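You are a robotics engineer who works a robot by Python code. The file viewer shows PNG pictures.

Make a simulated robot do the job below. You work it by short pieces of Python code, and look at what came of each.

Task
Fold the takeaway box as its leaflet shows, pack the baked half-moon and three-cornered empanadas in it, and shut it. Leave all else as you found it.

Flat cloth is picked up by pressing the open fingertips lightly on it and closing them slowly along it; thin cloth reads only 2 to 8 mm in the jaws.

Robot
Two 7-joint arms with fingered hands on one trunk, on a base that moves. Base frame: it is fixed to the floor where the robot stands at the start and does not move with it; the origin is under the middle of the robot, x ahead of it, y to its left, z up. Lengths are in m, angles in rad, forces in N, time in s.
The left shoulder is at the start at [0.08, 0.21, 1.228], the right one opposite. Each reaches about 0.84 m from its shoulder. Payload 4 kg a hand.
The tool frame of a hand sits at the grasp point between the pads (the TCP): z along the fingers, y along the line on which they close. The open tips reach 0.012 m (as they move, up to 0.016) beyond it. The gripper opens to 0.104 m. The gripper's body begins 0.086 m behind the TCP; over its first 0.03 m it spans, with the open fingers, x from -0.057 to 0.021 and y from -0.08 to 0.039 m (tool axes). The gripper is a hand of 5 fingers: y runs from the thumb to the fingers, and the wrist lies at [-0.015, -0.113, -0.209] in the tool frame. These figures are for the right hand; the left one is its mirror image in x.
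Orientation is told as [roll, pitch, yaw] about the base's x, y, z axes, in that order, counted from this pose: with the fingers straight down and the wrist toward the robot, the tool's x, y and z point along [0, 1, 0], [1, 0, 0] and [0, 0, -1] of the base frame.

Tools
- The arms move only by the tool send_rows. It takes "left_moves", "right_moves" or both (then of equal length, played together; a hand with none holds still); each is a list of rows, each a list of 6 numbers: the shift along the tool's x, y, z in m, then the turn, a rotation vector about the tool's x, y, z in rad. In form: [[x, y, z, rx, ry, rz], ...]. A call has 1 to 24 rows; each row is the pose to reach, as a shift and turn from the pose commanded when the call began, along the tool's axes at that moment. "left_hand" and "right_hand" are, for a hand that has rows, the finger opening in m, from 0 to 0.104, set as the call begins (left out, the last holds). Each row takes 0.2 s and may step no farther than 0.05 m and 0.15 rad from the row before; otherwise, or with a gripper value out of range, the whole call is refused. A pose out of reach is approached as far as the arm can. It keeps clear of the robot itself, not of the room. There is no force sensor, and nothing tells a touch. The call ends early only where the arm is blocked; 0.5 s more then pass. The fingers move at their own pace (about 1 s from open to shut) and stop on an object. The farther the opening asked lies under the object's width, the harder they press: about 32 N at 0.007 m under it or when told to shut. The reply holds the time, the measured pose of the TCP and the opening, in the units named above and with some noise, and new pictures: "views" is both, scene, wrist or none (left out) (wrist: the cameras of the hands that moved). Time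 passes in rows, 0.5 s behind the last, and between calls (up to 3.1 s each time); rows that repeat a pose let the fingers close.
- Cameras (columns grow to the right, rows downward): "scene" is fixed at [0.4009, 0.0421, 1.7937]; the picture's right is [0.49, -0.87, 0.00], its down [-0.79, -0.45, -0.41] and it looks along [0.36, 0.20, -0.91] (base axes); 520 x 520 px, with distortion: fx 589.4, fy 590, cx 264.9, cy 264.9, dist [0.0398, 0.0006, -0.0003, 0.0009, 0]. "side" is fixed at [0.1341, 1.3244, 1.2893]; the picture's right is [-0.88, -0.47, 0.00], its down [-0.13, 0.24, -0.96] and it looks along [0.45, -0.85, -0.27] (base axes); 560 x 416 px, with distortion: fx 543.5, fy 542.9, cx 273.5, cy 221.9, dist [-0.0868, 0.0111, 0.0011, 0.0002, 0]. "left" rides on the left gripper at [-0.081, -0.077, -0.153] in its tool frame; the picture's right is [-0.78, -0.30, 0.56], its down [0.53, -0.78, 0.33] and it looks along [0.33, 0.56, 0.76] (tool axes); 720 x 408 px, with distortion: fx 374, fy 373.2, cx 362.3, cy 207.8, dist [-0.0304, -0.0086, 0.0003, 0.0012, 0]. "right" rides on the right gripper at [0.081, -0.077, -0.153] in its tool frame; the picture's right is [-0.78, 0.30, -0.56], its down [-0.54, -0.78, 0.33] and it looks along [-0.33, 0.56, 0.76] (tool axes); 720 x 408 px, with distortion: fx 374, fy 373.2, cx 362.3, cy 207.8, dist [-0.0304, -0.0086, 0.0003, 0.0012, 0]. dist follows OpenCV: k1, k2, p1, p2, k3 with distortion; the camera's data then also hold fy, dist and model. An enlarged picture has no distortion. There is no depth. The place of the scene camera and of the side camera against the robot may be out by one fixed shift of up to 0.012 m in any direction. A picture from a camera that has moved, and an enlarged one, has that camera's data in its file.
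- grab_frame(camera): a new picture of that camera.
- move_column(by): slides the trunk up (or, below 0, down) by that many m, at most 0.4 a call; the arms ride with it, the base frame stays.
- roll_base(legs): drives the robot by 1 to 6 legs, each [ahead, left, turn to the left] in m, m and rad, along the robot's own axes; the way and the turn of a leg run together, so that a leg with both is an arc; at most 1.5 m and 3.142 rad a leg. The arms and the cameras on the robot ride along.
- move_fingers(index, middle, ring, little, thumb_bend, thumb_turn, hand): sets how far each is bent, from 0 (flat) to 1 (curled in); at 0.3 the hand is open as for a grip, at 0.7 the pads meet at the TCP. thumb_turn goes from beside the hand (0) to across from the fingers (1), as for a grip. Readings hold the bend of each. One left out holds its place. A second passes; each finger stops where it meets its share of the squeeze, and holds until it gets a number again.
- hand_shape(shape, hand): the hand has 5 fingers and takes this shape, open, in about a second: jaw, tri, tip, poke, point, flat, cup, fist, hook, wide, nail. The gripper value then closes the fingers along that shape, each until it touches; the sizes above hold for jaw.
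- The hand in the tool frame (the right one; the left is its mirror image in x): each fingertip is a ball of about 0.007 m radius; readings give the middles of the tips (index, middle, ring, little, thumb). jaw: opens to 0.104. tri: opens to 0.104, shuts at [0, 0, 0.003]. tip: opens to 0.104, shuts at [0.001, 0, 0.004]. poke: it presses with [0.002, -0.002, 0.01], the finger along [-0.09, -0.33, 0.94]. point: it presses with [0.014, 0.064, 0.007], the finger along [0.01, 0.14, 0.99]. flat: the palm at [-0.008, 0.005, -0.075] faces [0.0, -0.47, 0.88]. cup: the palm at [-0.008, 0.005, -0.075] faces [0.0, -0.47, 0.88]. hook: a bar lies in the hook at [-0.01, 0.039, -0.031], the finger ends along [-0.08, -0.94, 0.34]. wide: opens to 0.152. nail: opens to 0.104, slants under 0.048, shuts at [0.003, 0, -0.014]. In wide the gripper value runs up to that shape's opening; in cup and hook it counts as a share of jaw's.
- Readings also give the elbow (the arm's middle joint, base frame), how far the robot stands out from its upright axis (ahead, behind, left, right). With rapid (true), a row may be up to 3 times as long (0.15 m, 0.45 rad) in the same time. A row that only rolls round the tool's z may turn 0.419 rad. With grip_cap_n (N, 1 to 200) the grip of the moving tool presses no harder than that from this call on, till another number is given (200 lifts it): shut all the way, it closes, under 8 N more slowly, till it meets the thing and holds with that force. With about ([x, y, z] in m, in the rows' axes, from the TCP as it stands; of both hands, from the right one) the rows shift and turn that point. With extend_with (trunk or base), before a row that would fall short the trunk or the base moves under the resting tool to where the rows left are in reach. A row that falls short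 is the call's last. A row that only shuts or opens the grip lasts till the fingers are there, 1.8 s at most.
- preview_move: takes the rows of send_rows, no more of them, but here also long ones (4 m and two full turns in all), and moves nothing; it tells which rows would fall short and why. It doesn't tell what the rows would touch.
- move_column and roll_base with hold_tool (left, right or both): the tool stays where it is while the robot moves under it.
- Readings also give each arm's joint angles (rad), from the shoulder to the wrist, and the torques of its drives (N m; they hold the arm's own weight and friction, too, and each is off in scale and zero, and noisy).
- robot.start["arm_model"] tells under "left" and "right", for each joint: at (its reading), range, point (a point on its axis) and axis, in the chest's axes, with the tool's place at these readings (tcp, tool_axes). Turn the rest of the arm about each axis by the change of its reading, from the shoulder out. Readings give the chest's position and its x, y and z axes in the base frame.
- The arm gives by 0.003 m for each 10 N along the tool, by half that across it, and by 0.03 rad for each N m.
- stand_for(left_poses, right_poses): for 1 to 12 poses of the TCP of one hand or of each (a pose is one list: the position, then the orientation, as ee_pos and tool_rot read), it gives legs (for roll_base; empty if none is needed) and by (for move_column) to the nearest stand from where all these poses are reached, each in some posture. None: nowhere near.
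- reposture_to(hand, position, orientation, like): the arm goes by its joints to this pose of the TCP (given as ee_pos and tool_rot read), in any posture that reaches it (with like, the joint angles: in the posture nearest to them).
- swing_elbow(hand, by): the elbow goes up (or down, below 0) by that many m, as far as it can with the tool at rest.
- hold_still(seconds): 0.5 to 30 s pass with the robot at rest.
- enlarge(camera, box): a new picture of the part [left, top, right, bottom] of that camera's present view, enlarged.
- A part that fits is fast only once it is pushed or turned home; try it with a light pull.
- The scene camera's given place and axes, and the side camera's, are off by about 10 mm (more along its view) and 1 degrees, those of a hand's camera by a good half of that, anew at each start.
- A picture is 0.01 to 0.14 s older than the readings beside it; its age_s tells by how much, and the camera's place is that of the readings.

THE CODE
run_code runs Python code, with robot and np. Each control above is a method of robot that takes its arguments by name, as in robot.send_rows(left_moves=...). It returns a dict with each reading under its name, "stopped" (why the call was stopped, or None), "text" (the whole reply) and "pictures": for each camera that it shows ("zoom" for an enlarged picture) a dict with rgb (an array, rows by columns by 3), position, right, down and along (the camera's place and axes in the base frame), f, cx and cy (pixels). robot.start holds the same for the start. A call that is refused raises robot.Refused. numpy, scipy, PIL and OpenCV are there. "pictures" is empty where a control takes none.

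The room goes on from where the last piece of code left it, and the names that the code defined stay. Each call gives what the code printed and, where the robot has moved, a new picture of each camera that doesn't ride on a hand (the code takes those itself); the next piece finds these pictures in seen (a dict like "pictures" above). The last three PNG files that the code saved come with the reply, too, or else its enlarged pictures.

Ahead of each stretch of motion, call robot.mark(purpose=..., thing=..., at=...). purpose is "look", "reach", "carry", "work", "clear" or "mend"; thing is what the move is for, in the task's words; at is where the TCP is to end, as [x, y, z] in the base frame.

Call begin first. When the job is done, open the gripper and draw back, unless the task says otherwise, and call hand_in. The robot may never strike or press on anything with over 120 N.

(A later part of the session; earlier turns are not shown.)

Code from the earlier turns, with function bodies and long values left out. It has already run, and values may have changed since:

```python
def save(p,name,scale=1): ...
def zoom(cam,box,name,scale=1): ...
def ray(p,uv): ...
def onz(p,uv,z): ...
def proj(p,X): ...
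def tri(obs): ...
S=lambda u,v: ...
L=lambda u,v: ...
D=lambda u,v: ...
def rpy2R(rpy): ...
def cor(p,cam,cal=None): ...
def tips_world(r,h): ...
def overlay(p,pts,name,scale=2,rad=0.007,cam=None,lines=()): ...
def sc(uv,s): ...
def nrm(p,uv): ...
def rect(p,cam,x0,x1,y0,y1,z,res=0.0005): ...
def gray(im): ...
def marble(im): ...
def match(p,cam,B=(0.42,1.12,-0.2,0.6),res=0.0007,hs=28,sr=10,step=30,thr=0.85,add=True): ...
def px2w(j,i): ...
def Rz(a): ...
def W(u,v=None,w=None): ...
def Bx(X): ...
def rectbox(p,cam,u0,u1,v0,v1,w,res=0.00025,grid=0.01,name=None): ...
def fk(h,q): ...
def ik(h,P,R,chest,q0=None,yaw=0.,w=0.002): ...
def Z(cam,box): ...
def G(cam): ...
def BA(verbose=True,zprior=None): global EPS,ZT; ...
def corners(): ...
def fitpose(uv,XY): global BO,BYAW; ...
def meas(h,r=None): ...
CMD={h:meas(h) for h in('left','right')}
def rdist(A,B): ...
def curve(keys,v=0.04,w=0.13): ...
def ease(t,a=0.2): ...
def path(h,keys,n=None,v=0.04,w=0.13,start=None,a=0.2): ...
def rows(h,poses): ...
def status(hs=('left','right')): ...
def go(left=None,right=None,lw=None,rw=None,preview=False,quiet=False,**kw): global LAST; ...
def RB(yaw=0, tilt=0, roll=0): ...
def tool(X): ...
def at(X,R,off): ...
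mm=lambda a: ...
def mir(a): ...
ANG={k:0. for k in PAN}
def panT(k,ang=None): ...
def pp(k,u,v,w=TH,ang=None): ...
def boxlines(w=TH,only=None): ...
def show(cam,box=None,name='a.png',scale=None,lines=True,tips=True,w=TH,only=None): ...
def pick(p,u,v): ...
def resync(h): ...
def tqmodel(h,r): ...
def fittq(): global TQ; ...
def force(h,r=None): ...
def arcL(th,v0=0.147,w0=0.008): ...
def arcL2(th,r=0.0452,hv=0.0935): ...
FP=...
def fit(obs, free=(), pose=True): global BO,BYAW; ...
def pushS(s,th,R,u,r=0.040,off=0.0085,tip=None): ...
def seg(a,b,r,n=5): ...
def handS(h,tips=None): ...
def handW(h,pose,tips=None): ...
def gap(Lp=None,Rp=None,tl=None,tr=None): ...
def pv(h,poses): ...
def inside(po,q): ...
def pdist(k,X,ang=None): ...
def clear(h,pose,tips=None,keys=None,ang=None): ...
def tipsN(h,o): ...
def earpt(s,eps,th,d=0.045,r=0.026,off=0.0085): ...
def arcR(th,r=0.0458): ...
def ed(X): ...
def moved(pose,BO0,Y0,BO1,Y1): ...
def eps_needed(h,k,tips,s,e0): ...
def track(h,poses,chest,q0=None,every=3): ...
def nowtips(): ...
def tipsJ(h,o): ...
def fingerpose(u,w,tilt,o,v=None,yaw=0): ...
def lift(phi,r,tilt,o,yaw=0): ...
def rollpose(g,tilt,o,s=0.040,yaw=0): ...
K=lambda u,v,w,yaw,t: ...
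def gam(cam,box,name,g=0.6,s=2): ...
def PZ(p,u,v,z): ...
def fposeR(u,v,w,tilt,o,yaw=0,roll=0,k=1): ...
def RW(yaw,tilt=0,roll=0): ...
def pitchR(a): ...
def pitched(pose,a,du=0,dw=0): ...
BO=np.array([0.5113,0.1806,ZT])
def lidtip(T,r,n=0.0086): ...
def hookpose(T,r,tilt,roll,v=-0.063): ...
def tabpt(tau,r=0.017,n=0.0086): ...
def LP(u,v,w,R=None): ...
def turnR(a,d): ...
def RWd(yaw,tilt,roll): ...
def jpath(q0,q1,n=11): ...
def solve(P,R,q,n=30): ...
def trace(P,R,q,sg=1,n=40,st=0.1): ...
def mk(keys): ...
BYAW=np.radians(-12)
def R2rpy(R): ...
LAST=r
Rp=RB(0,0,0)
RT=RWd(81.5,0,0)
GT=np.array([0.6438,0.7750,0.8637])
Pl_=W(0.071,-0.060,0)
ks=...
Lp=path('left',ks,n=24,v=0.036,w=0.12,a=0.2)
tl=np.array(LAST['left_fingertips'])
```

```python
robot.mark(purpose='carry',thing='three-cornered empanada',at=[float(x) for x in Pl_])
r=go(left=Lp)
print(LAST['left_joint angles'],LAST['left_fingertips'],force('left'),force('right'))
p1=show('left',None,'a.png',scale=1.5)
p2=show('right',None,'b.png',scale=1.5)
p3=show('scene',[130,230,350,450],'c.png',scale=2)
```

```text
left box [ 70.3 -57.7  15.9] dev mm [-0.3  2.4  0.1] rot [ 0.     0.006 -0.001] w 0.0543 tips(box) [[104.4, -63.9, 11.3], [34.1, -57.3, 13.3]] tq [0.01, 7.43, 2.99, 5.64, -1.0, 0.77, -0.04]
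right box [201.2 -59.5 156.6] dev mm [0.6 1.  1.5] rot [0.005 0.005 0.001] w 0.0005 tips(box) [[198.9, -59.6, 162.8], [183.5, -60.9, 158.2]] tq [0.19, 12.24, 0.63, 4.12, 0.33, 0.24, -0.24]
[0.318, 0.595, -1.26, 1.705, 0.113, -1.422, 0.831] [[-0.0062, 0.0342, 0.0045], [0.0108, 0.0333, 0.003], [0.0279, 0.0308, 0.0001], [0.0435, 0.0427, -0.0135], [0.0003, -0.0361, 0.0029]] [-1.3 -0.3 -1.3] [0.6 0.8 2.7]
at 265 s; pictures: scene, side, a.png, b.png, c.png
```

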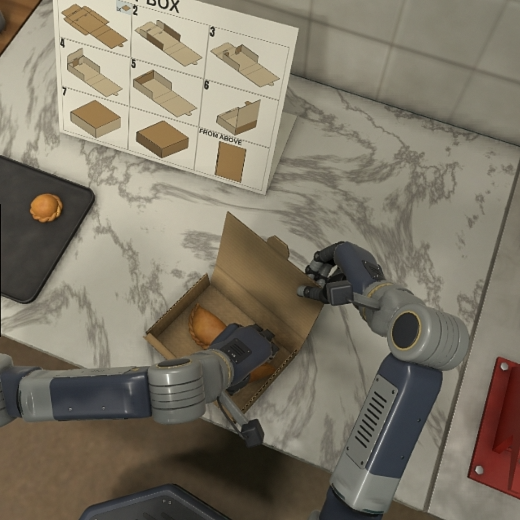

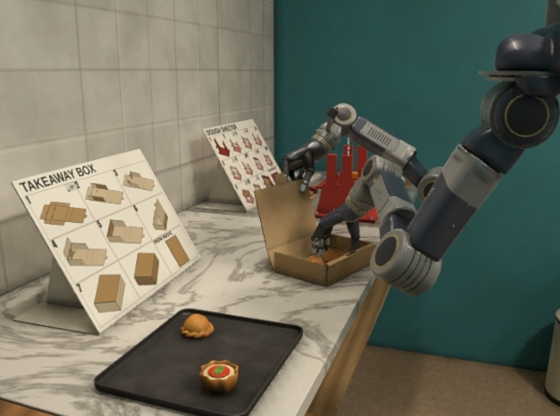

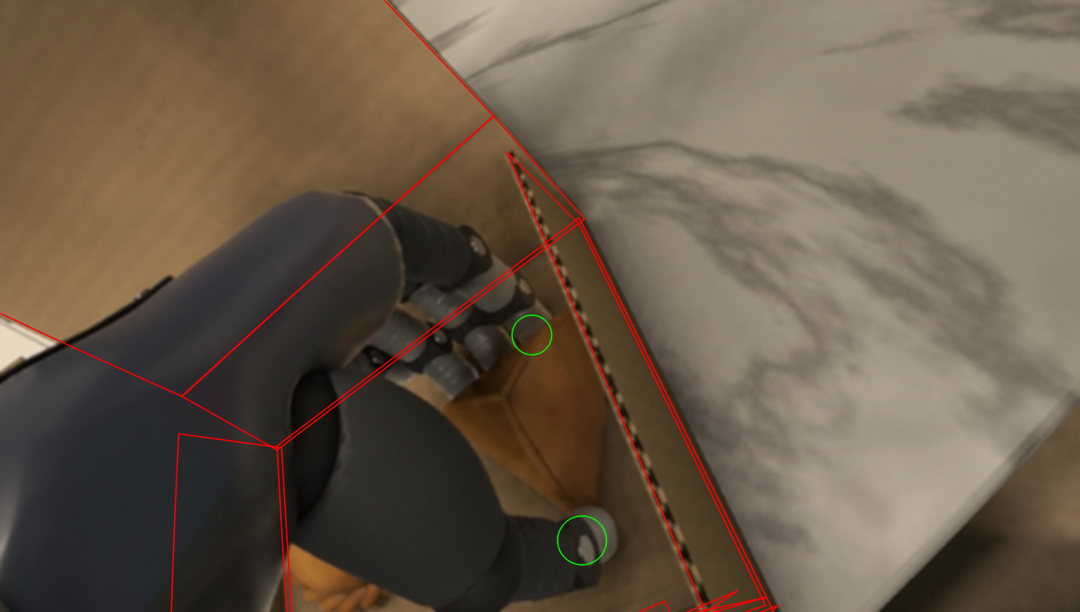

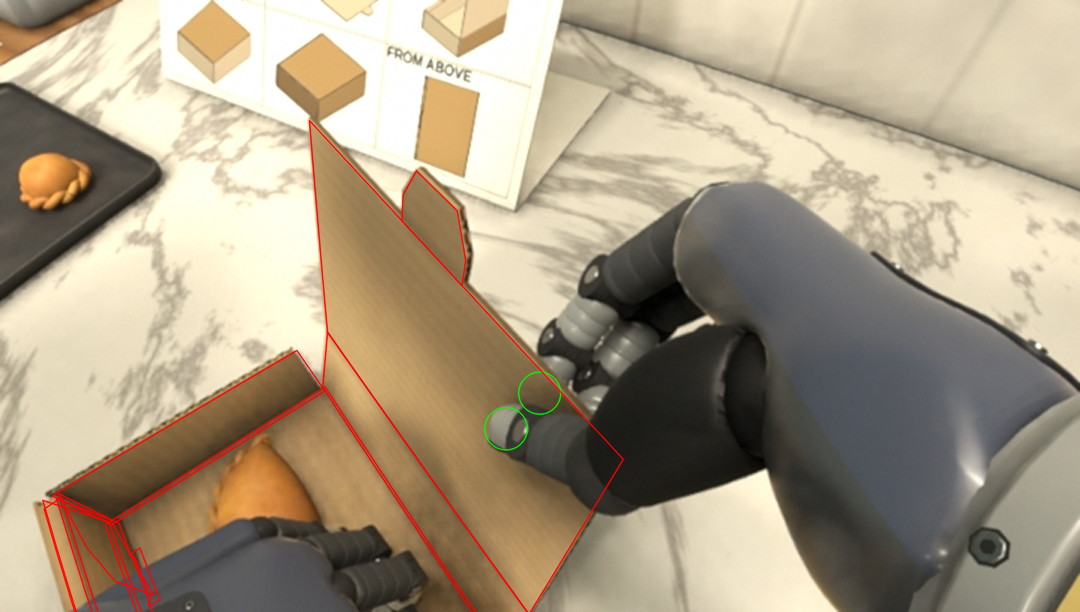

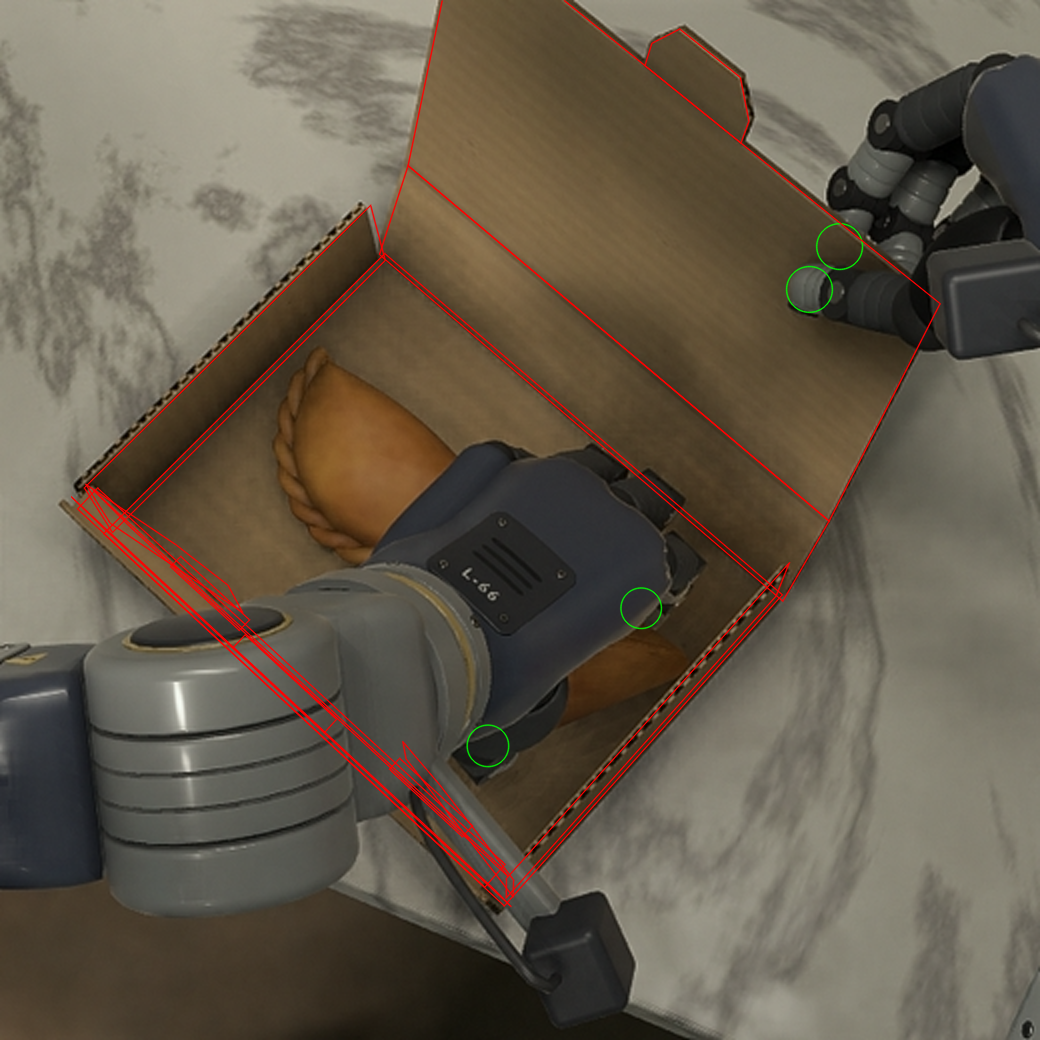

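```python
TC=Bx(pp('lid',0.3317,0,0.0015)); print(TC)
Th=np.radians(ANG['back']+ANG['lid']); eS=np.array([np.cos(Th),0,np.sin(Th)]); eF=np.array([-np.sin(Th),0,np.cos(Th)])
def lf(f,s,v=0): return W(TC+eF*f*1e-3+eS*s*1e-3+[0,v*1e-3,0])
t14=tipsJ('left',0.014); TO=np.array([0,-0.015,0.0035])
def tp(f,s,R,v=0): return at(lf(f,s,v),R,TO)
for tilt,roll,yaw in [(-15.5,-20,0),(-8,-20,0),(-8,-30,0),(0,-20,0),(-8,-10,0)]:
    R=RB(yaw,tilt,roll)
    S_=[tp(-16,19,R),tp(-8.6,19,R),tp(2,21,R),tp(12.2,17,R),tp(18,8.6,R),tp(18.5,0,R),tp(18,-14,R)]
    print(tilt,roll,gap(S_,tl=t14),[clear('left',p,t14,['lid'])['lid'] for p in S_],np.round(S_[0][0],3))
    r=robot.preview_move(left_moves=rows('left',[(CMD['left'][0]+[0,0,0.08],CMD['left'][1]),(S_[0][0]+[-0.05,0.02,0.03],R)]+S_)); print(r['text'].split('\n')[0])
```

```text
[ 0.1993 -0.      0.1816]
-15.5 -20 [37. 36. 35. 36. 38. 40. 42.] [17.0, 13.1, 13.4, 12.0, 3.1, 2.0, 1.5] [0.754 0.18  1.044]
every row is in reach
-8 -20 [38. 36. 35. 36. 38. 39. 42.] [17.1, 13.2, 13.6, 12.1, 5.3, 2.4, -0.1] [0.754 0.18  1.046]
every row is in reach
-8 -30 [38. 36. 36. 37. 38. 39. 43.] [17.1, 13.2, 13.6, 12.1, 4.6, 2.5, 0.1] [0.754 0.181 1.046]
every row is in reach
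0 -20 [38. 36. 36. 37. 38. 39. 42.] [17.2, 13.3, 13.7, 12.3, 8.0, 2.7, -1.1] [0.754 0.18  1.049]
every row is in reach
-8 -10 [37. 36. 35. 36. 34. 30. 25.] [17.1, 13.2, 13.6, 12.1, 6.2, 2.2, 0.1] [0.754 0.18  1.047]
every row is in reach
at 265 s; pictures: scene, side
```

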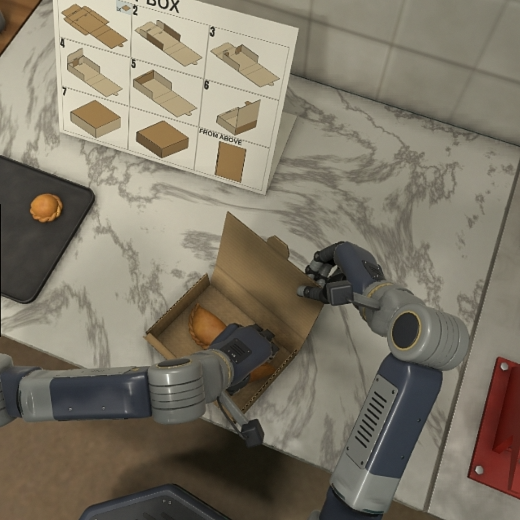

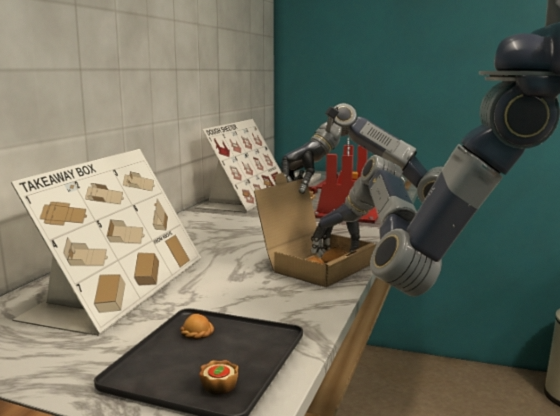

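```python
RTb=RB(0,-12,-20); S0=tp(-18,19,RTb)
up1=(W(0.073,-0.056,0.058),Rp)
La=[CMD['left']]+path('left',[up1],n=4,a=0.0)
La=[CMD['left'],(W(0.071,-0.060,0.024),Rp),(W(0.072,-0.059,0.041),Rp),(W(0.076,-0.054,0.062),Rp)]
ks=[(W(0.102,-0.022,0.115),RB(0,-4,-7)),(W(0.138,0.004,0.182),RB(0,-9,-16)),tp(25,41,RTb,4),tp(-8,39,RTb,1),S0]
Lb=path('left',ks,v=0.026,w=0.1,a=0.22,start=La[-1]); print(len(Lb))
g=gap(Lb,tl=t14)
for p,g_ in zip(Lb,g): print(np.round(Bx(p[0])*1e3),g_,{k:v for k,v in clear('left',p,t14).items() if v<30},{k:v for k,v in clear('left',p,tipsJ('left',0.066),['lid']).items() if v<30})
for p in La: print({k:v for k,v in clear('left',p,tipsJ('left',0.066)).items() if v<15})
r=go(left=La+Lb,preview=True)
```

```text
14
[ 78. -52.  65.] 64.0 {} {}
[ 82. -45.  75.] 58.0 {} {}
[ 90. -35.  91.] 52.0 {} {}
[100. -23. 112.] 43.0 {} {'lid': 27.1}
[111. -13. 134.] 43.0 {} {'lid': 22.5}
[121.  -4. 156.] 54.0 {'lid': 29.7} {'lid': 18.2}
[134.   3. 177.] 55.0 {'lid': 22.3, 'tab': 23.2} {'lid': 11.4}
[151.   6. 196.] 58.0 {'lid': 22.8, 'tab': 16.7} {'lid': 0.3}
[172.   6. 216.] 59.0 {'lid': 17.9, 'tab': 12.4} {'lid': 11.7}
[195.   5. 227.] 52.0 {'lid': 26.5, 'tab': 2.4} {}
[221.   4. 224.] 45.0 {'tab': 9.5} {}
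[234.   2. 213.] 41.0 {'lid': 29.7, 'tab': 6.7} {'lid': 28.5}
[237.   1. 200.] 38.0 {'lid': 21.2, 'tab': 8.4} {'lid': 15.3}
[237.   1. 195.] 38.0 {'lid': 18.3, 'tab': 9.6} {'lid': 10.1}
{'base': 0.1, 'eR': 10.2, 'strip': 14.4, 'inner': 12.8}
{'base': 8.2, 'eR': 10.6, 'inner': 13.5}
{'eR': 13.4}
{}
18 rows: every row is in reach
left fingertips at the last pose, as now bent (base frame): [[0.787, 0.168, 1.036], [0.788, 0.184, 1.03], [0.789, 0.201, 1.029], [0.805, 0.217, 1.033], [0.721, 0.187, 1.05]]
at 265 s; pictures: scene, side
```

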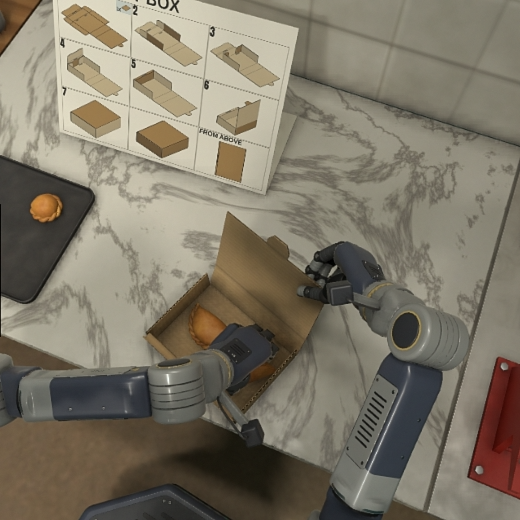

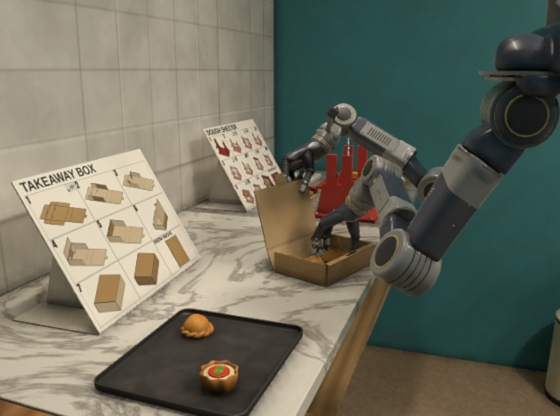

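```python
ks=[(W(0.100,-0.020,0.118),RB(0,-4,-7)),(W(0.130,0.005,0.190),RB(0,-9,-16)),tp(45,55,RTb,5),tp(-5,44,RTb,1),S0]
Lb=path('left',ks,v=0.026,w=0.1,a=0.22,start=La[-1]); print(len(Lb),gap(Lb,tl=t14).min(),[min(clear('left',p,t14,['lid','tab']).values()) for p in Lb])
robot.mark(purpose='clear',thing='three-cornered empanada',at=[float(x) for x in La[-1][0]])
r=go(left=La,lw=0.066)
if not r['stopped']:
    robot.mark(purpose='reach',thing="the lid's tab",at=[float(x) for x in S0[0]])
    r=go(left=Lb,lw=0.014,grip_cap_n=12)
print(LAST['left_joint angles'],LAST['left_fingertips'],force('left'),force('right'))
p1=show('left',None,'a.png',scale=1.5)
p2=show('right',None,'b.png',scale=1.5)
p3=show('scene',[130,200,380,450],'c.png',scale=2)
```

```text
16 38.0 [54.0, 52.2, 49.3, 45.2, 40.9, 37.9, 34.2, 30.2, 33.1, 26.3, 22.8, 19.6, 12.8, 6.4, 8.8, 9.6]
left box [ 77.9 -51.4  62.3] dev mm [2.3 2.1 0.3] rot [ 0.     0.006 -0.001] w 0.0666 tips(box) [[118.0, -57.5, 57.8], [36.4, -51.8, 59.3]] tq [-0.09, 7.85, 3.35, 4.97, -0.77, 0.75, -0.04]
right box [201.2 -59.7 156.5] dev mm [0.6 0.8 1.4] rot [0.003 0.004 0.001] w 0.0005 tips(box) [[198.9, -59.8, 162.7], [183.5, -61.1, 158.1]] tq [0.29, 12.46, 0.61, 4.31, 0.43, 0.25, -0.24]
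left box [236.4   1.7 195.1] dev mm [-0.6  0.6 -0.1] rot [ 0.004 -0.    -0.   ] w 0.0136 tips(box) [[249.7, -4.7, 190.7], [221.8, 1.1, 195.3]] tq [-0.04, 14.93, 3.42, 4.68, 0.25, 0.7, -0.04]
right box [201.2 -59.7 156.4] dev mm [0.6 0.8 1.3] rot [0.003 0.004 0.001] w 0.0005 tips(box) [[198.9, -59.8, 162.6], [183.5, -61.1, 158.0]] tq [0.04, 12.2, 0.72, 4.4, 0.39, 0.27, -0.27]
[0.099, 1.244, -0.679, 0.958, 0.843, -1.482, 0.469] [[-0.0055, 0.0139, 0.0037], [0.011, 0.0142, 0.0041], [0.0277, 0.0146, -0.0007], [0.0419, 0.0171, -0.012], [0.0004, -0.0144, 0.0029]] [ 0.1 -1.  -1.6] [0.7 0.7 2.3]
at 272 s; pictures: scene, side, a.png, b.png, c.png
```

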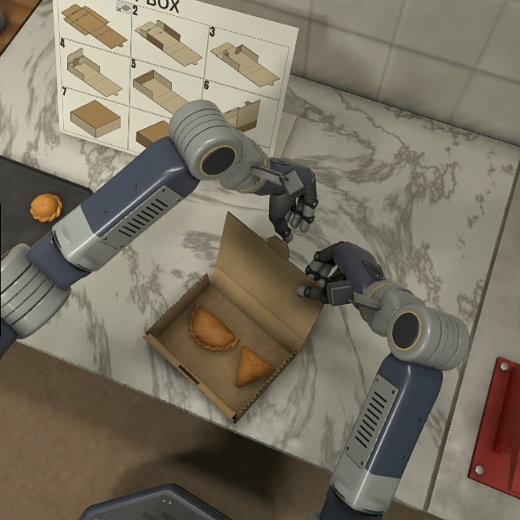

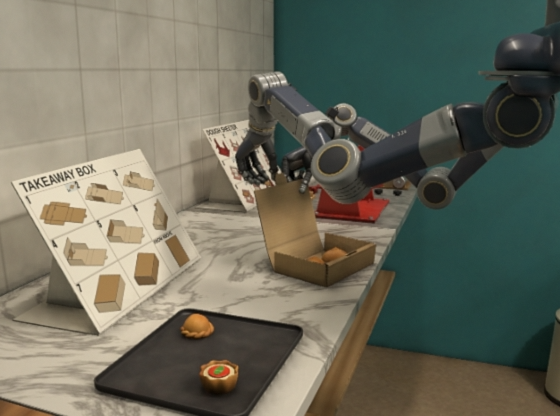

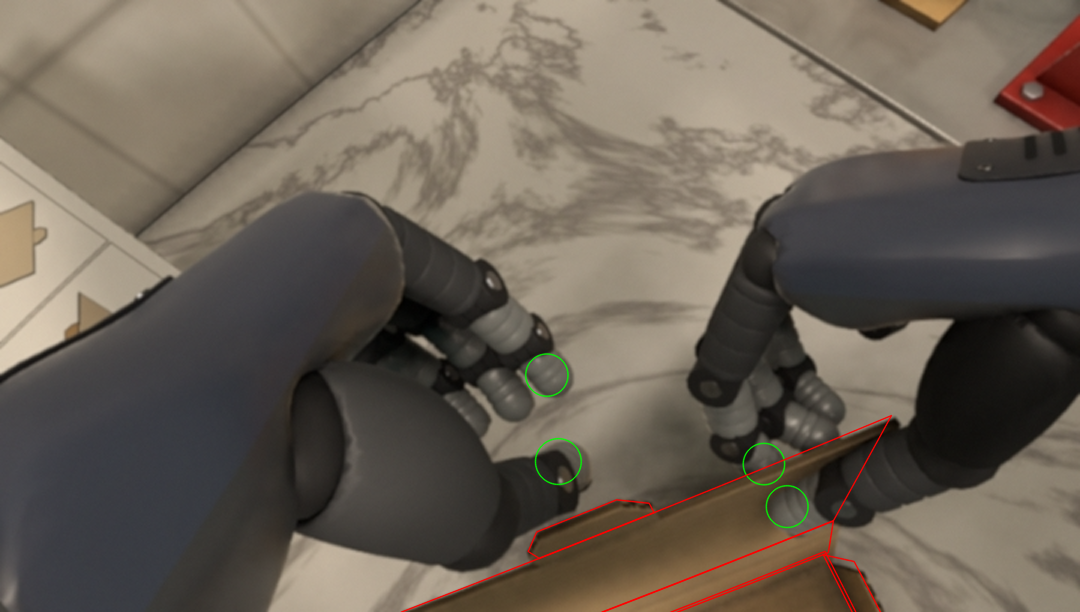

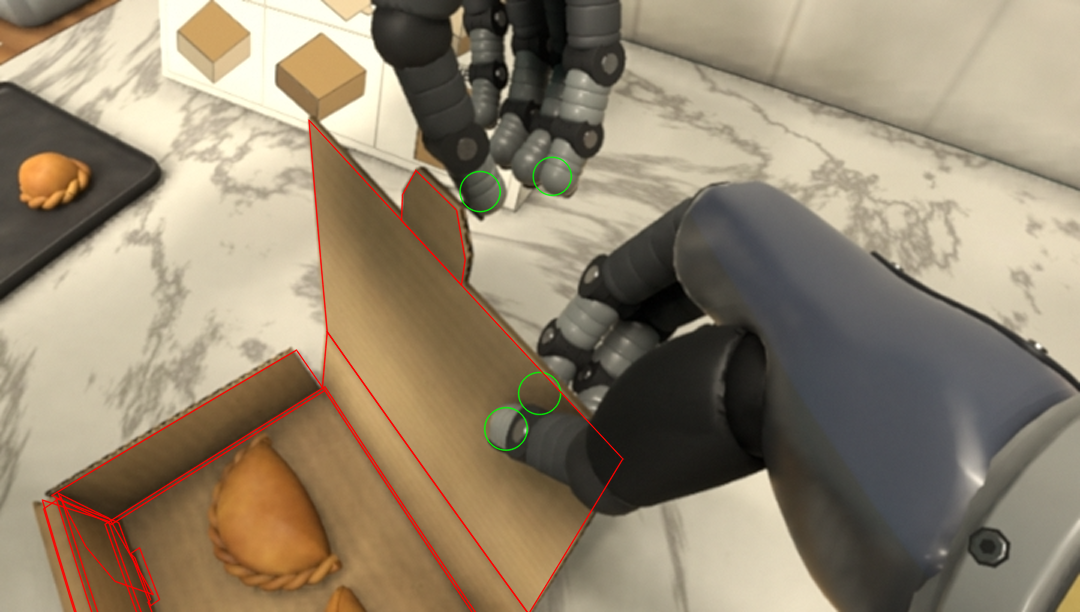

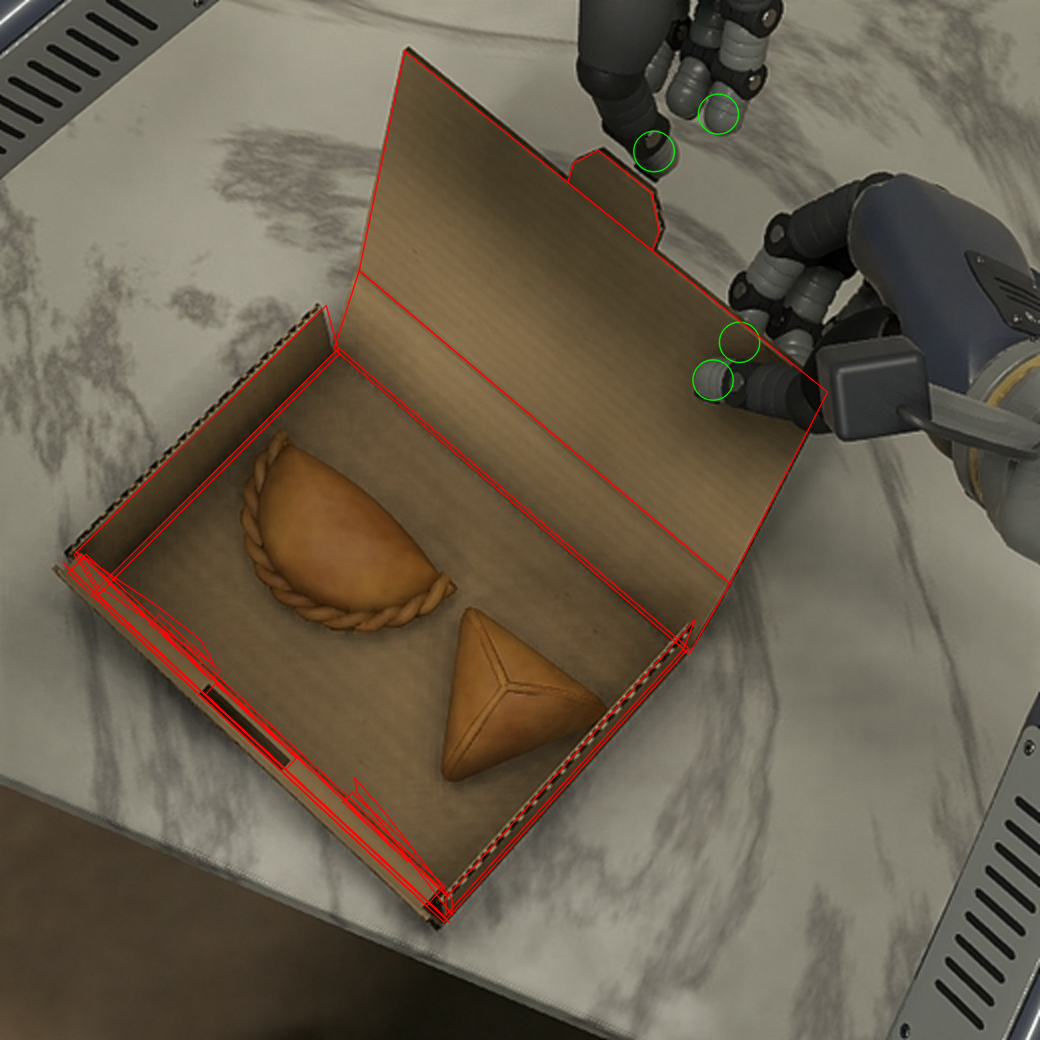

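```python
ks=[tp(-8,19,RTb,-1),tp(2,20,RTb,-1),tp(11.5,16.5,RTb,-1),tp(17.5,9,RTb,-1),tp(19,2,RTb,-1)]
Lc=path('left',ks,n=11,v=0.006,a=0.2)
robot.mark(purpose='work',thing="the lid's tab",at=[float(x) for x in ks[-1][0]])
r=go(left=Lc)
print(LAST['left_fingertips'],force('left'),force('right'))
p1=show('left',[260,190,620,400],'a.png',scale=1.5)
p2=show('right',[180,40,460,260],'b.png',scale=1.5)
p3=show('scene',[130,200,380,450],'c.png',scale=2)
```

```text
left box [196.1   0.8 189. ] dev mm [-0.7  0.7  0.3] rot [ 0.004  0.001 -0.   ] w 0.0158 tips(box) [[209.3, -5.6, 184.6], [176.1, -0.7, 189.0]] tq [0.21, 12.9, 3.43, 4.15, -0.13, 0.75, -0.01]
right box [201.3 -59.6 156.1] dev mm [0.7 0.9 1. ] rot [0.003 0.004 0.002] w 0.0006 tips(box) [[199.0, -59.7, 162.3], [183.6, -61.0, 157.7]] tq [0.08, 13.06, 0.89, 4.26, 0.51, 0.29, -0.18]
[[-0.0055, 0.0139, 0.0037], [0.011, 0.0142, 0.0041], [0.0277, 0.0146, -0.0007], [0.0419, 0.0171, -0.012], [0.0, -0.0195, 0.0045]] [-1.1 -1.1  0.1] [0.7 0.7 1.6]
at 275 s; pictures: scene, side, a.png, b.png, c.png
```

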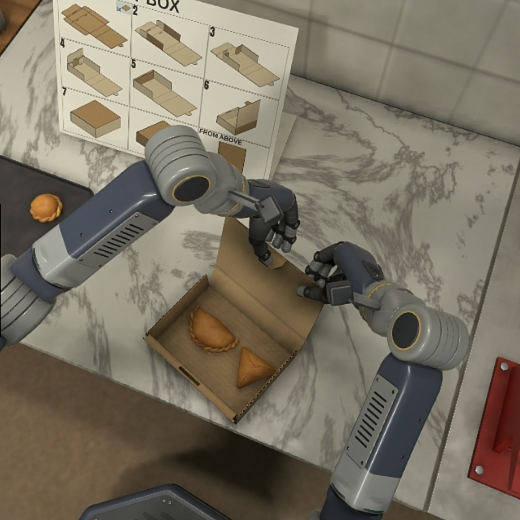

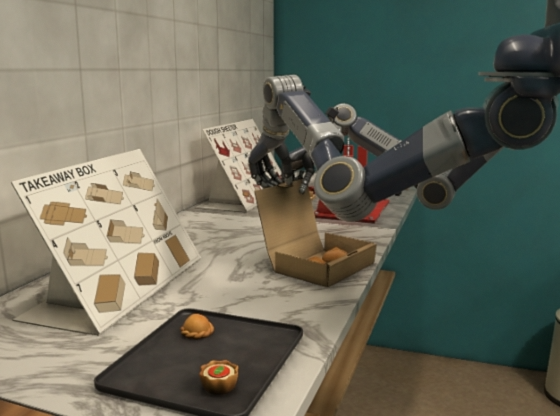

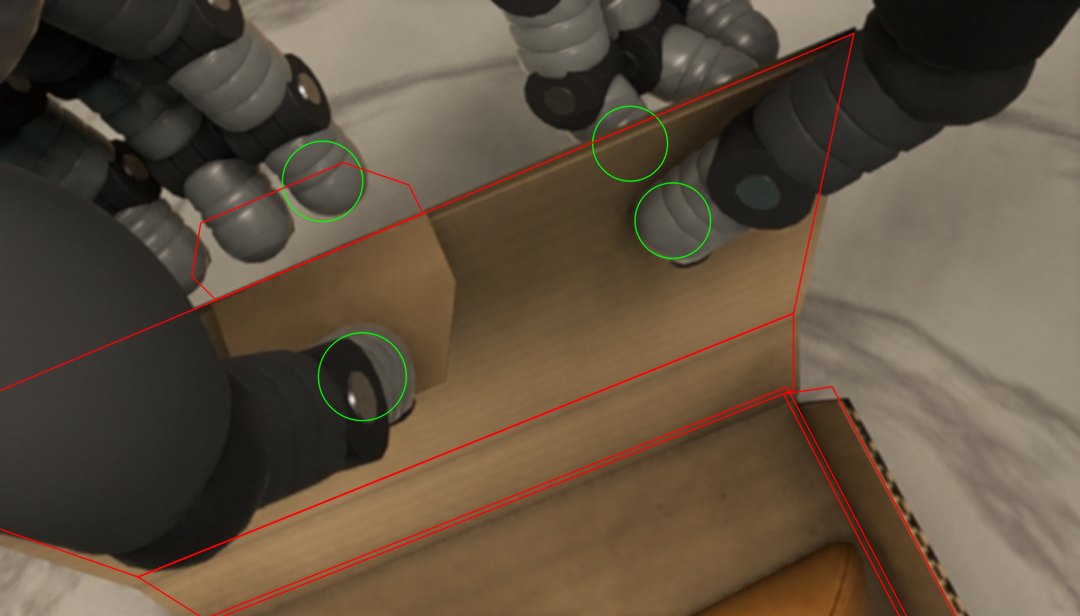

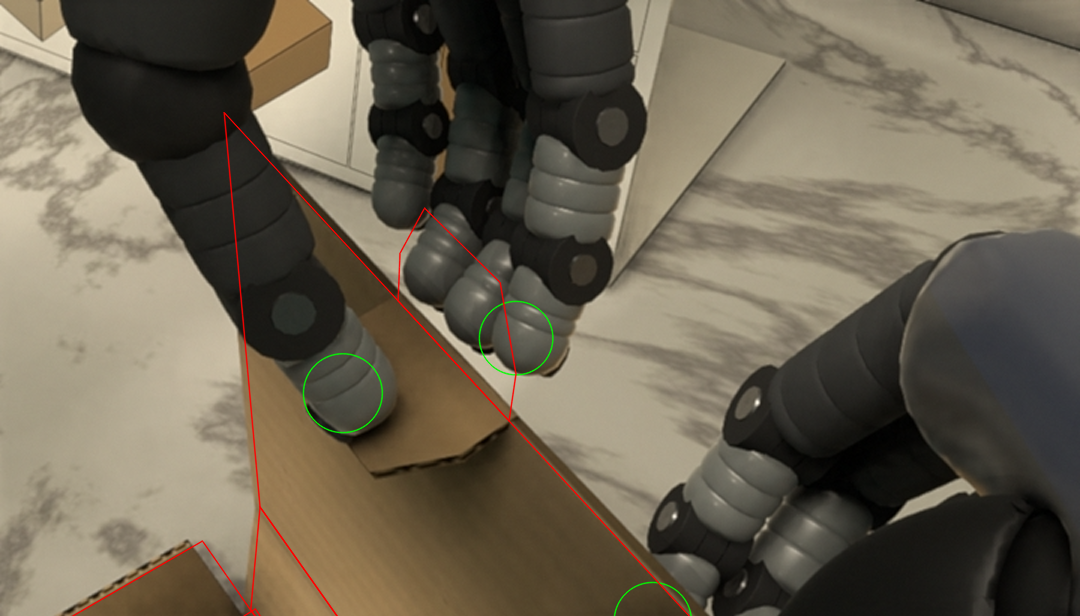

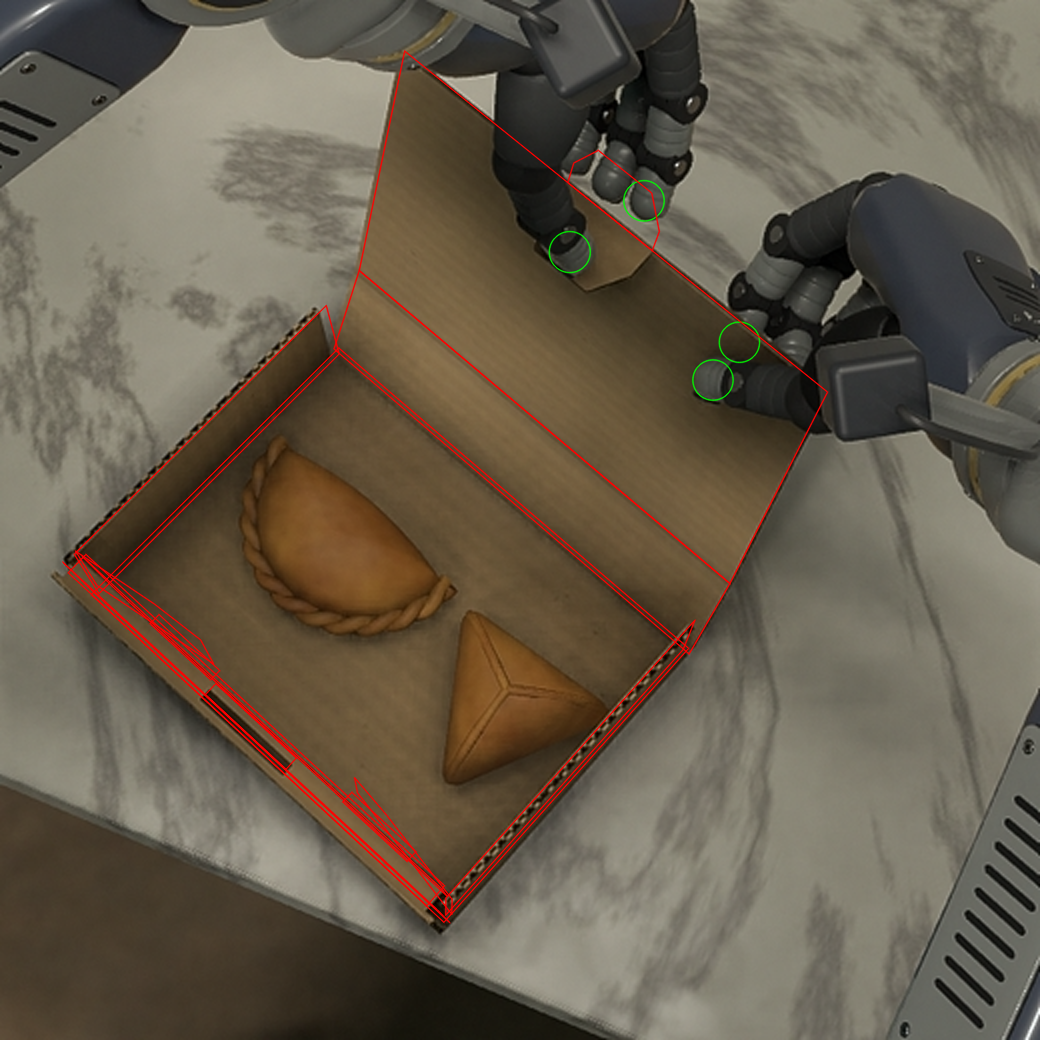

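```python
print({k:FP[k] for k in FP if FP[k][0] in('tab','lid')})
sv=(BO.copy(),BYAW,dict(ANG))
T1=('tab',0.3575,-0.012);T2=('tab',0.343,-0.0195);T3=('tab',0.3317,-0.0195)
ANG['tab']=100
fit([(p2,{T1:(372,472,0),T2:(469,452,0)}),(p1,{T1:(446,381,0),T2:(456,281,0)}),(p3,{T1:(589,290,0),T2:(631,277,0)})],free=('tab',),pose=False)
for nm_,ob in [('T1',[(p2,(372,472)),(p1,(446,381)),(p3,(589,290))]),('T2',[(p2,(469,452)),(p1,(456,281)),(p3,(631,277))])]:
    X,e=tri([pick(p,*uv) for p,uv in ob]); d=Bx(X)-TC; print(nm_,np.round([d@eF*1e3,d@eS*1e3,d[1]*1e3],1),np.round(np.array(e)*1e3,1))
nt=nowtips()['left']; print(nt.round(4))
for X in tips_world(LAST,'left'): d=Bx(X)-TC; print(np.round([d@eF*1e3,d@eS*1e3,d[1]*1e3],1))
X,e=tri([pick(p2,355,393),pick(p3,573,254),pick(p1,370,368)]); d=Bx(X)-TC; print('thumb',np.round([d@eF*1e3,d@eS*1e3,d[1]*1e3],1),e)
print(LAST['left_bend'])
```

```text
{'lidL': ('lid', 0.3317, 0.0975), 'lidR': ('lid', 0.3317, -0.0975), 'tabL': ('tab', 0.3575, 0.012), 'tabR': ('tab', 0.3575, -0.012)}
box [0.5236 0.2263 0.8497] -11.55 {'sL': np.float64(87.8), 'sR': np.float64(87.0), 'eL': 98, 'eR': 99, 'front': np.float64(85.2), 'strip': 90, 'inner': 90, 'back': np.float64(67.1), 'lid': np.float64(7.4), 'tab': np.float64(116.1)} res {('tab', 0.3575, -0.012): 0.3, ('tab', 0.343, -0.0195): 2.1}
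T1 [ 26.   -7.9 -12.8] [0.8 1.2 0.4]
T2 [ 12.2  -3.8 -20.5] [2.  1.3 0.7]
[[-0.0047  0.0134  0.0035]
 [ 0.0125  0.0135  0.0037]
 [ 0.0286  0.0146 -0.0002]
 [ 0.0433  0.0167 -0.0126]
 [ 0.0012 -0.0197  0.0034]]
[-8.9  5.5 -5.6]
[-9.5 -0.4  9.8]
[-10.   -1.6  27.1]
[-12.1   4.4  44.3]
[24.3  0.9 -0.7]
thumb [23.4  0.9 -2.3] [0.000828299373595969, 0.0006439338567397442, 0.00023672910916262892]
[0.64, 0.65, 0.65, 0.64, 0.63, 1.0]
at 275 s; pictures: scene, side
```

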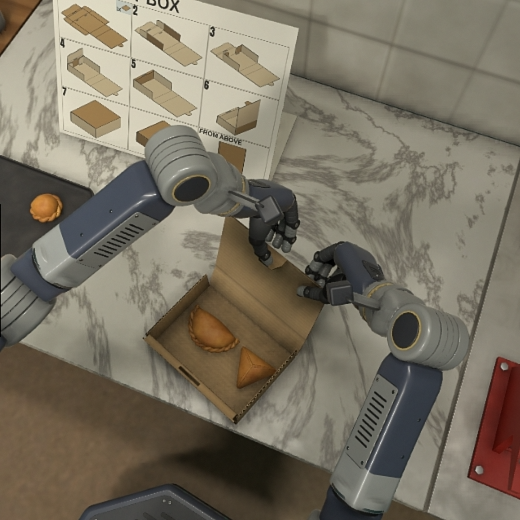

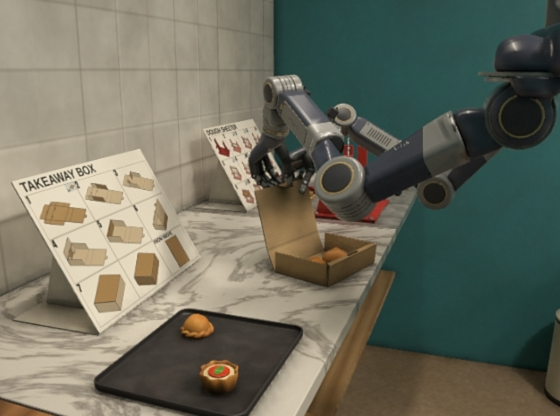

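```python
ks=[tp(18,-5,RTb,-1),tp(17.3,-13,RTb,-1)]
Lc=path('left',ks,n=7,v=0.004,a=0.25)
robot.mark(purpose='work',thing="the lid's tab",at=[float(x) for x in ks[-1][0]])
r=go(left=Lc,grip_cap_n=32)
print(LAST['left_fingertips'],force('left'),force('right'))
def lidco(X): d=Bx(X)-TC; return np.round([d@eF*1e3,d@eS*1e3,d[1]*1e3],1)
for X in tips_world(LAST,'left'): print(lidco(X))
p1=show('left',[260,190,620,400],'a.png',scale=1.5)
p2=show('right',[180,60,460,280],'b.png',scale=1.5)
p3=show('scene',[210,200,330,320],'c.png',scale=2)
```

```text
left box [193.9   0.6 174.1] dev mm [-0.5  0.6  0.3] rot [ 0.004 -0.    -0.   ] w 0.0134 tips(box) [[207.1, -5.8, 169.7], [178.8, -0.7, 175.0]] tq [-0.02, 12.61, 3.33, 3.66, -0.11, 0.82, -0.08]
right box [201.2 -59.7 156.1] dev mm [0.6 0.8 1. ] rot [0.003 0.004 0.002] w 0.0006 tips(box) [[198.9, -59.8, 162.3], [183.6, -61.1, 157.7]] tq [-0.03, 12.94, 0.97, 4.69, 0.58, 0.37, -0.16]
[[-0.0055, 0.0139, 0.0037], [0.011, 0.0142, 0.0041], [0.0277, 0.0146, -0.0007], [0.0419, 0.0171, -0.012], [-0.0005, -0.0149, 0.0026]] [-1.9 -0.5  1.2] [0.8 0.6 1.1]
[-10.7  -9.5  -5.8]
[-11.4 -15.4   9.6]
[-11.9 -16.5  27. ]
[-14.  -10.5  44.1]
[ 18.  -11.9  -0.7]
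at 277 s; pictures: scene, side, a.png, b.png, c.png
```

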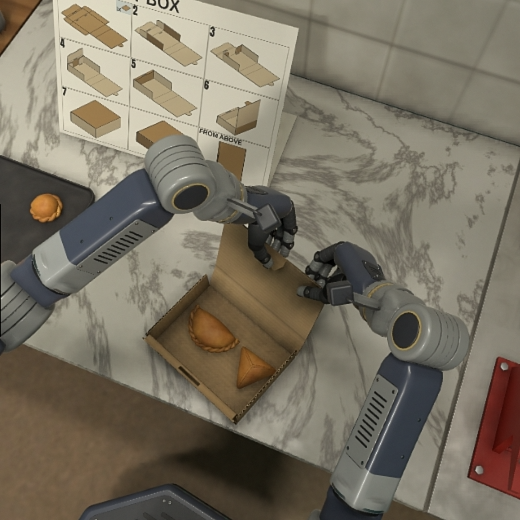

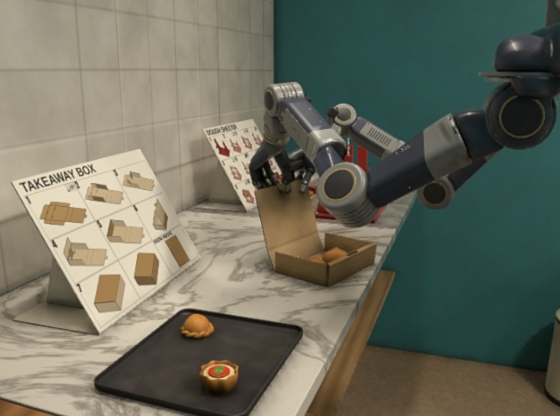

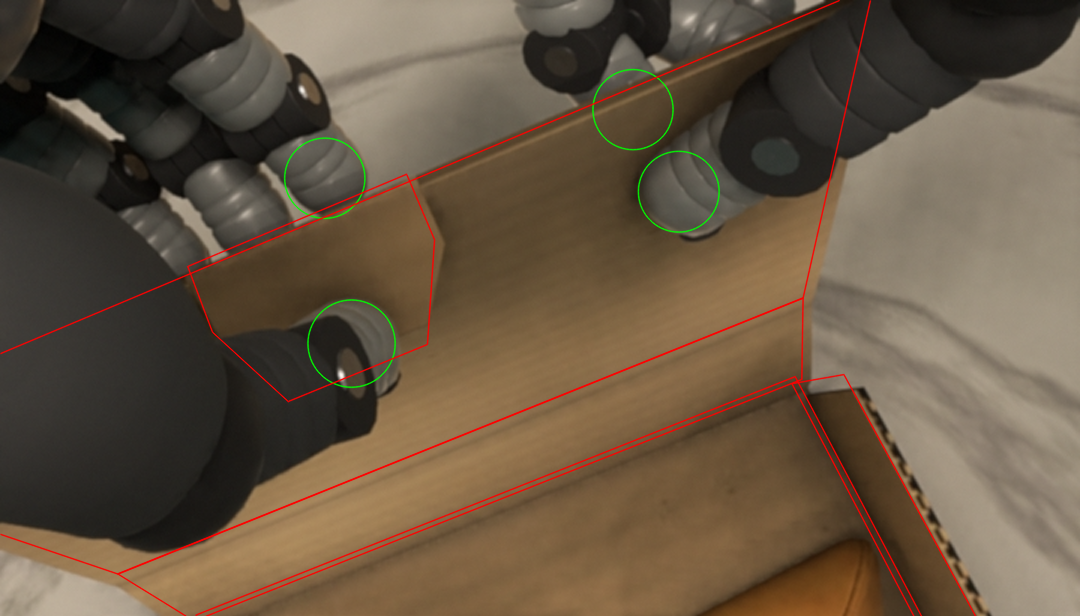

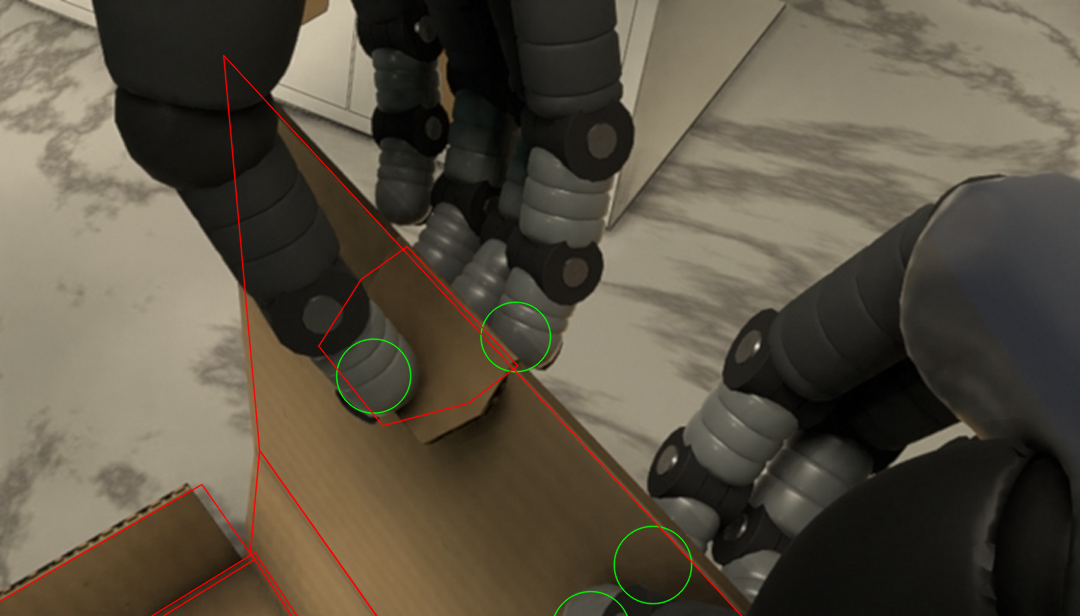

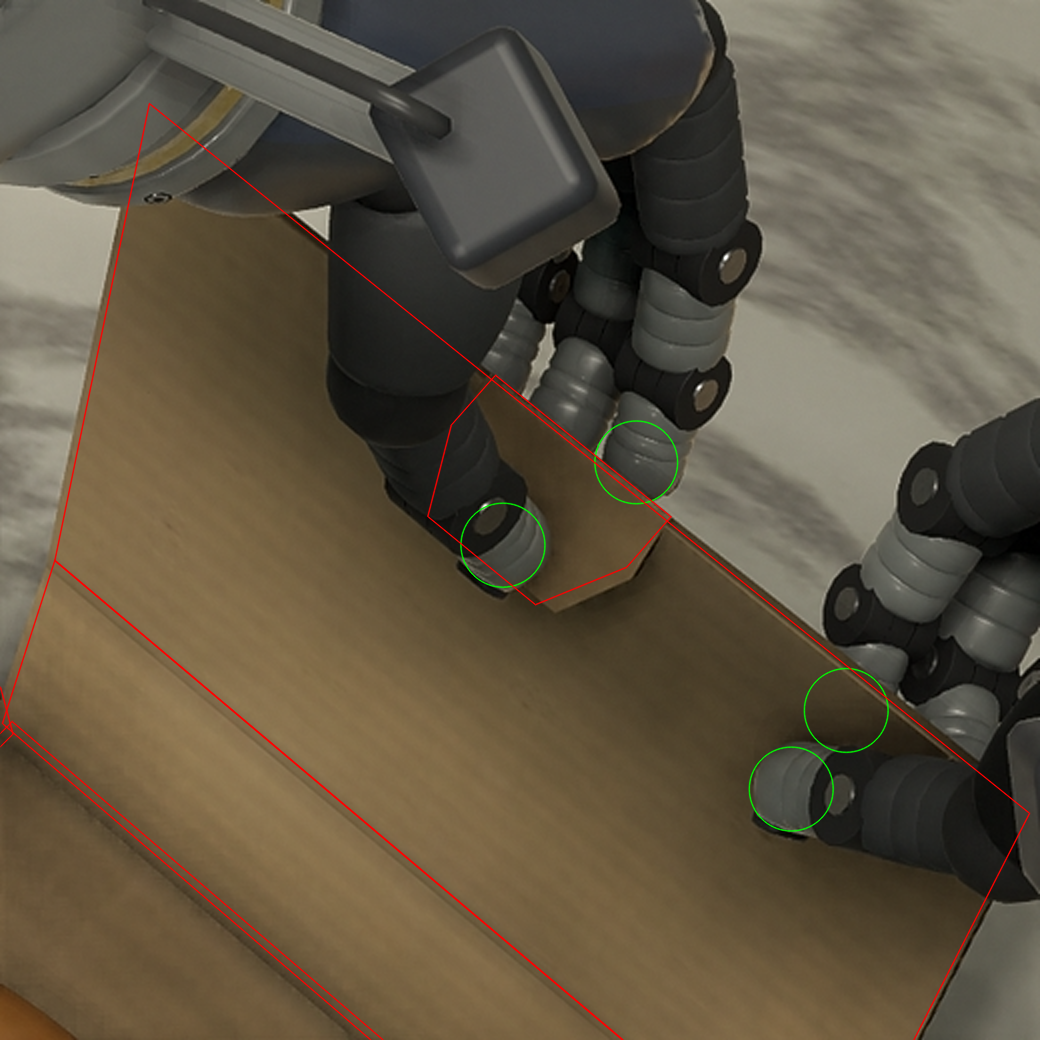

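```python
def tabang(obs1,obs2,obs3=None):
    X=[tri([pick(p,*uv) for p,uv in ob]) for ob in (obs1,obs2)]
    a,b=lidco(X[0][0]),lidco(X[1][0]); d=a-b
    print('T1',a,np.round(np.array(X[0][1])*1e3,1),'T2',b,np.round(np.array(X[1][1])*1e3,1),'angle T2->T1',round(np.degrees(np.arctan2(d[0],d[1])),1),'len',np.hypot(d[0],d[1]).round(1),' from crease',round(np.degrees(np.arctan2(a[0],a[1])+np.arcsin(1.5/25.8)),1))
tabang([(p2,(424,441)),(p1,(430,324)),(p3,(557,611))],[(p2,(484,413)),(p1,(445,243)),(p3,(631,578))])
fit([(p2,{T1:(424,441,0),T2:(484,413,0)}),(p3,{T1:(557,611,0),T2:(631,578,0)})],free=('tab',),pose=False)
```

```text
T1 [ 15.3 -20.6 -13.1] [1.3 1.1 0.2] T2 [  8.1  -9.5 -20.8] [1.4 1.1 0.4] angle T2->T1 147.0 len 13.2  from crease 146.7
box [0.5236 0.2263 0.8497] -11.55 {'sL': np.float64(87.8), 'sR': np.float64(87.0), 'eL': 98, 'eR': 99, 'front': np.float64(85.2), 'strip': 90, 'inner': 90, 'back': np.float64(67.1), 'lid': np.float64(7.4), 'tab': np.float64(151.8)} res {('tab', 0.3575, -0.012): 0.9, ('tab', 0.343, -0.0195): 1.8}
at 277 s; pictures: none, as the robot has not moved
```

```python
ks=[tp(18,0,RTb,-1),tp(18,18,RTb,-1)]
Lc=path('left',ks,n=6,v=0.004,a=0.25)
robot.mark(purpose='clear',thing="the lid's tab",at=[float(x) for x in ks[-1][0]])
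r=go(left=Lc)
print(LAST['left_fingertips'],force('left'),force('right'))
for X in tips_world(LAST,'left'): print(lidco(X))
ANG['tab']=82
p1=show('left',[260,200,620,408],'a.png',scale=1.5)
p2=show('right',[180,40,460,260],'b.png',scale=1.5)
p3=show('scene',[210,200,330,320],'c.png',scale=2)
```

```text
left box [203.1   1.2 204.7] dev mm [1.1 0.8 0.9] rot [ 0.004 -0.    -0.   ] w 0.0152 tips(box) [[216.3, -5.2, 200.3], [188.0, -0.2, 205.6]] tq [-0.38, 14.01, 3.8, 3.77, 0.17, 0.87, -0.04]
right box [201.1 -59.7 156.1] dev mm [0.5 0.8 1. ] rot [0.003 0.004 0.002] w 0.0006 tips(box) [[198.8, -59.8, 162.3], [183.5, -61.2, 157.7]] tq [-0.35, 13.0, 0.92, 4.57, 0.51, 0.49, -0.2]
[[-0.0055, 0.0139, 0.0037], [0.011, 0.0142, 0.0041], [0.0277, 0.0146, -0.0007], [0.0419, 0.0171, -0.012], [-0.0005, -0.0149, 0.0026]] [-1.  -0.3 -0.9] [-0.  -0.1  1.5]
[-11.4  22.5  -5.2]
[-12.1  16.6  10.2]
[-12.5  15.5  27.5]
[-14.6  21.4  44.7]
[17.3 20.1 -0.2]
at 278 s; pictures: scene, side, a.png, b.png, c.png
```

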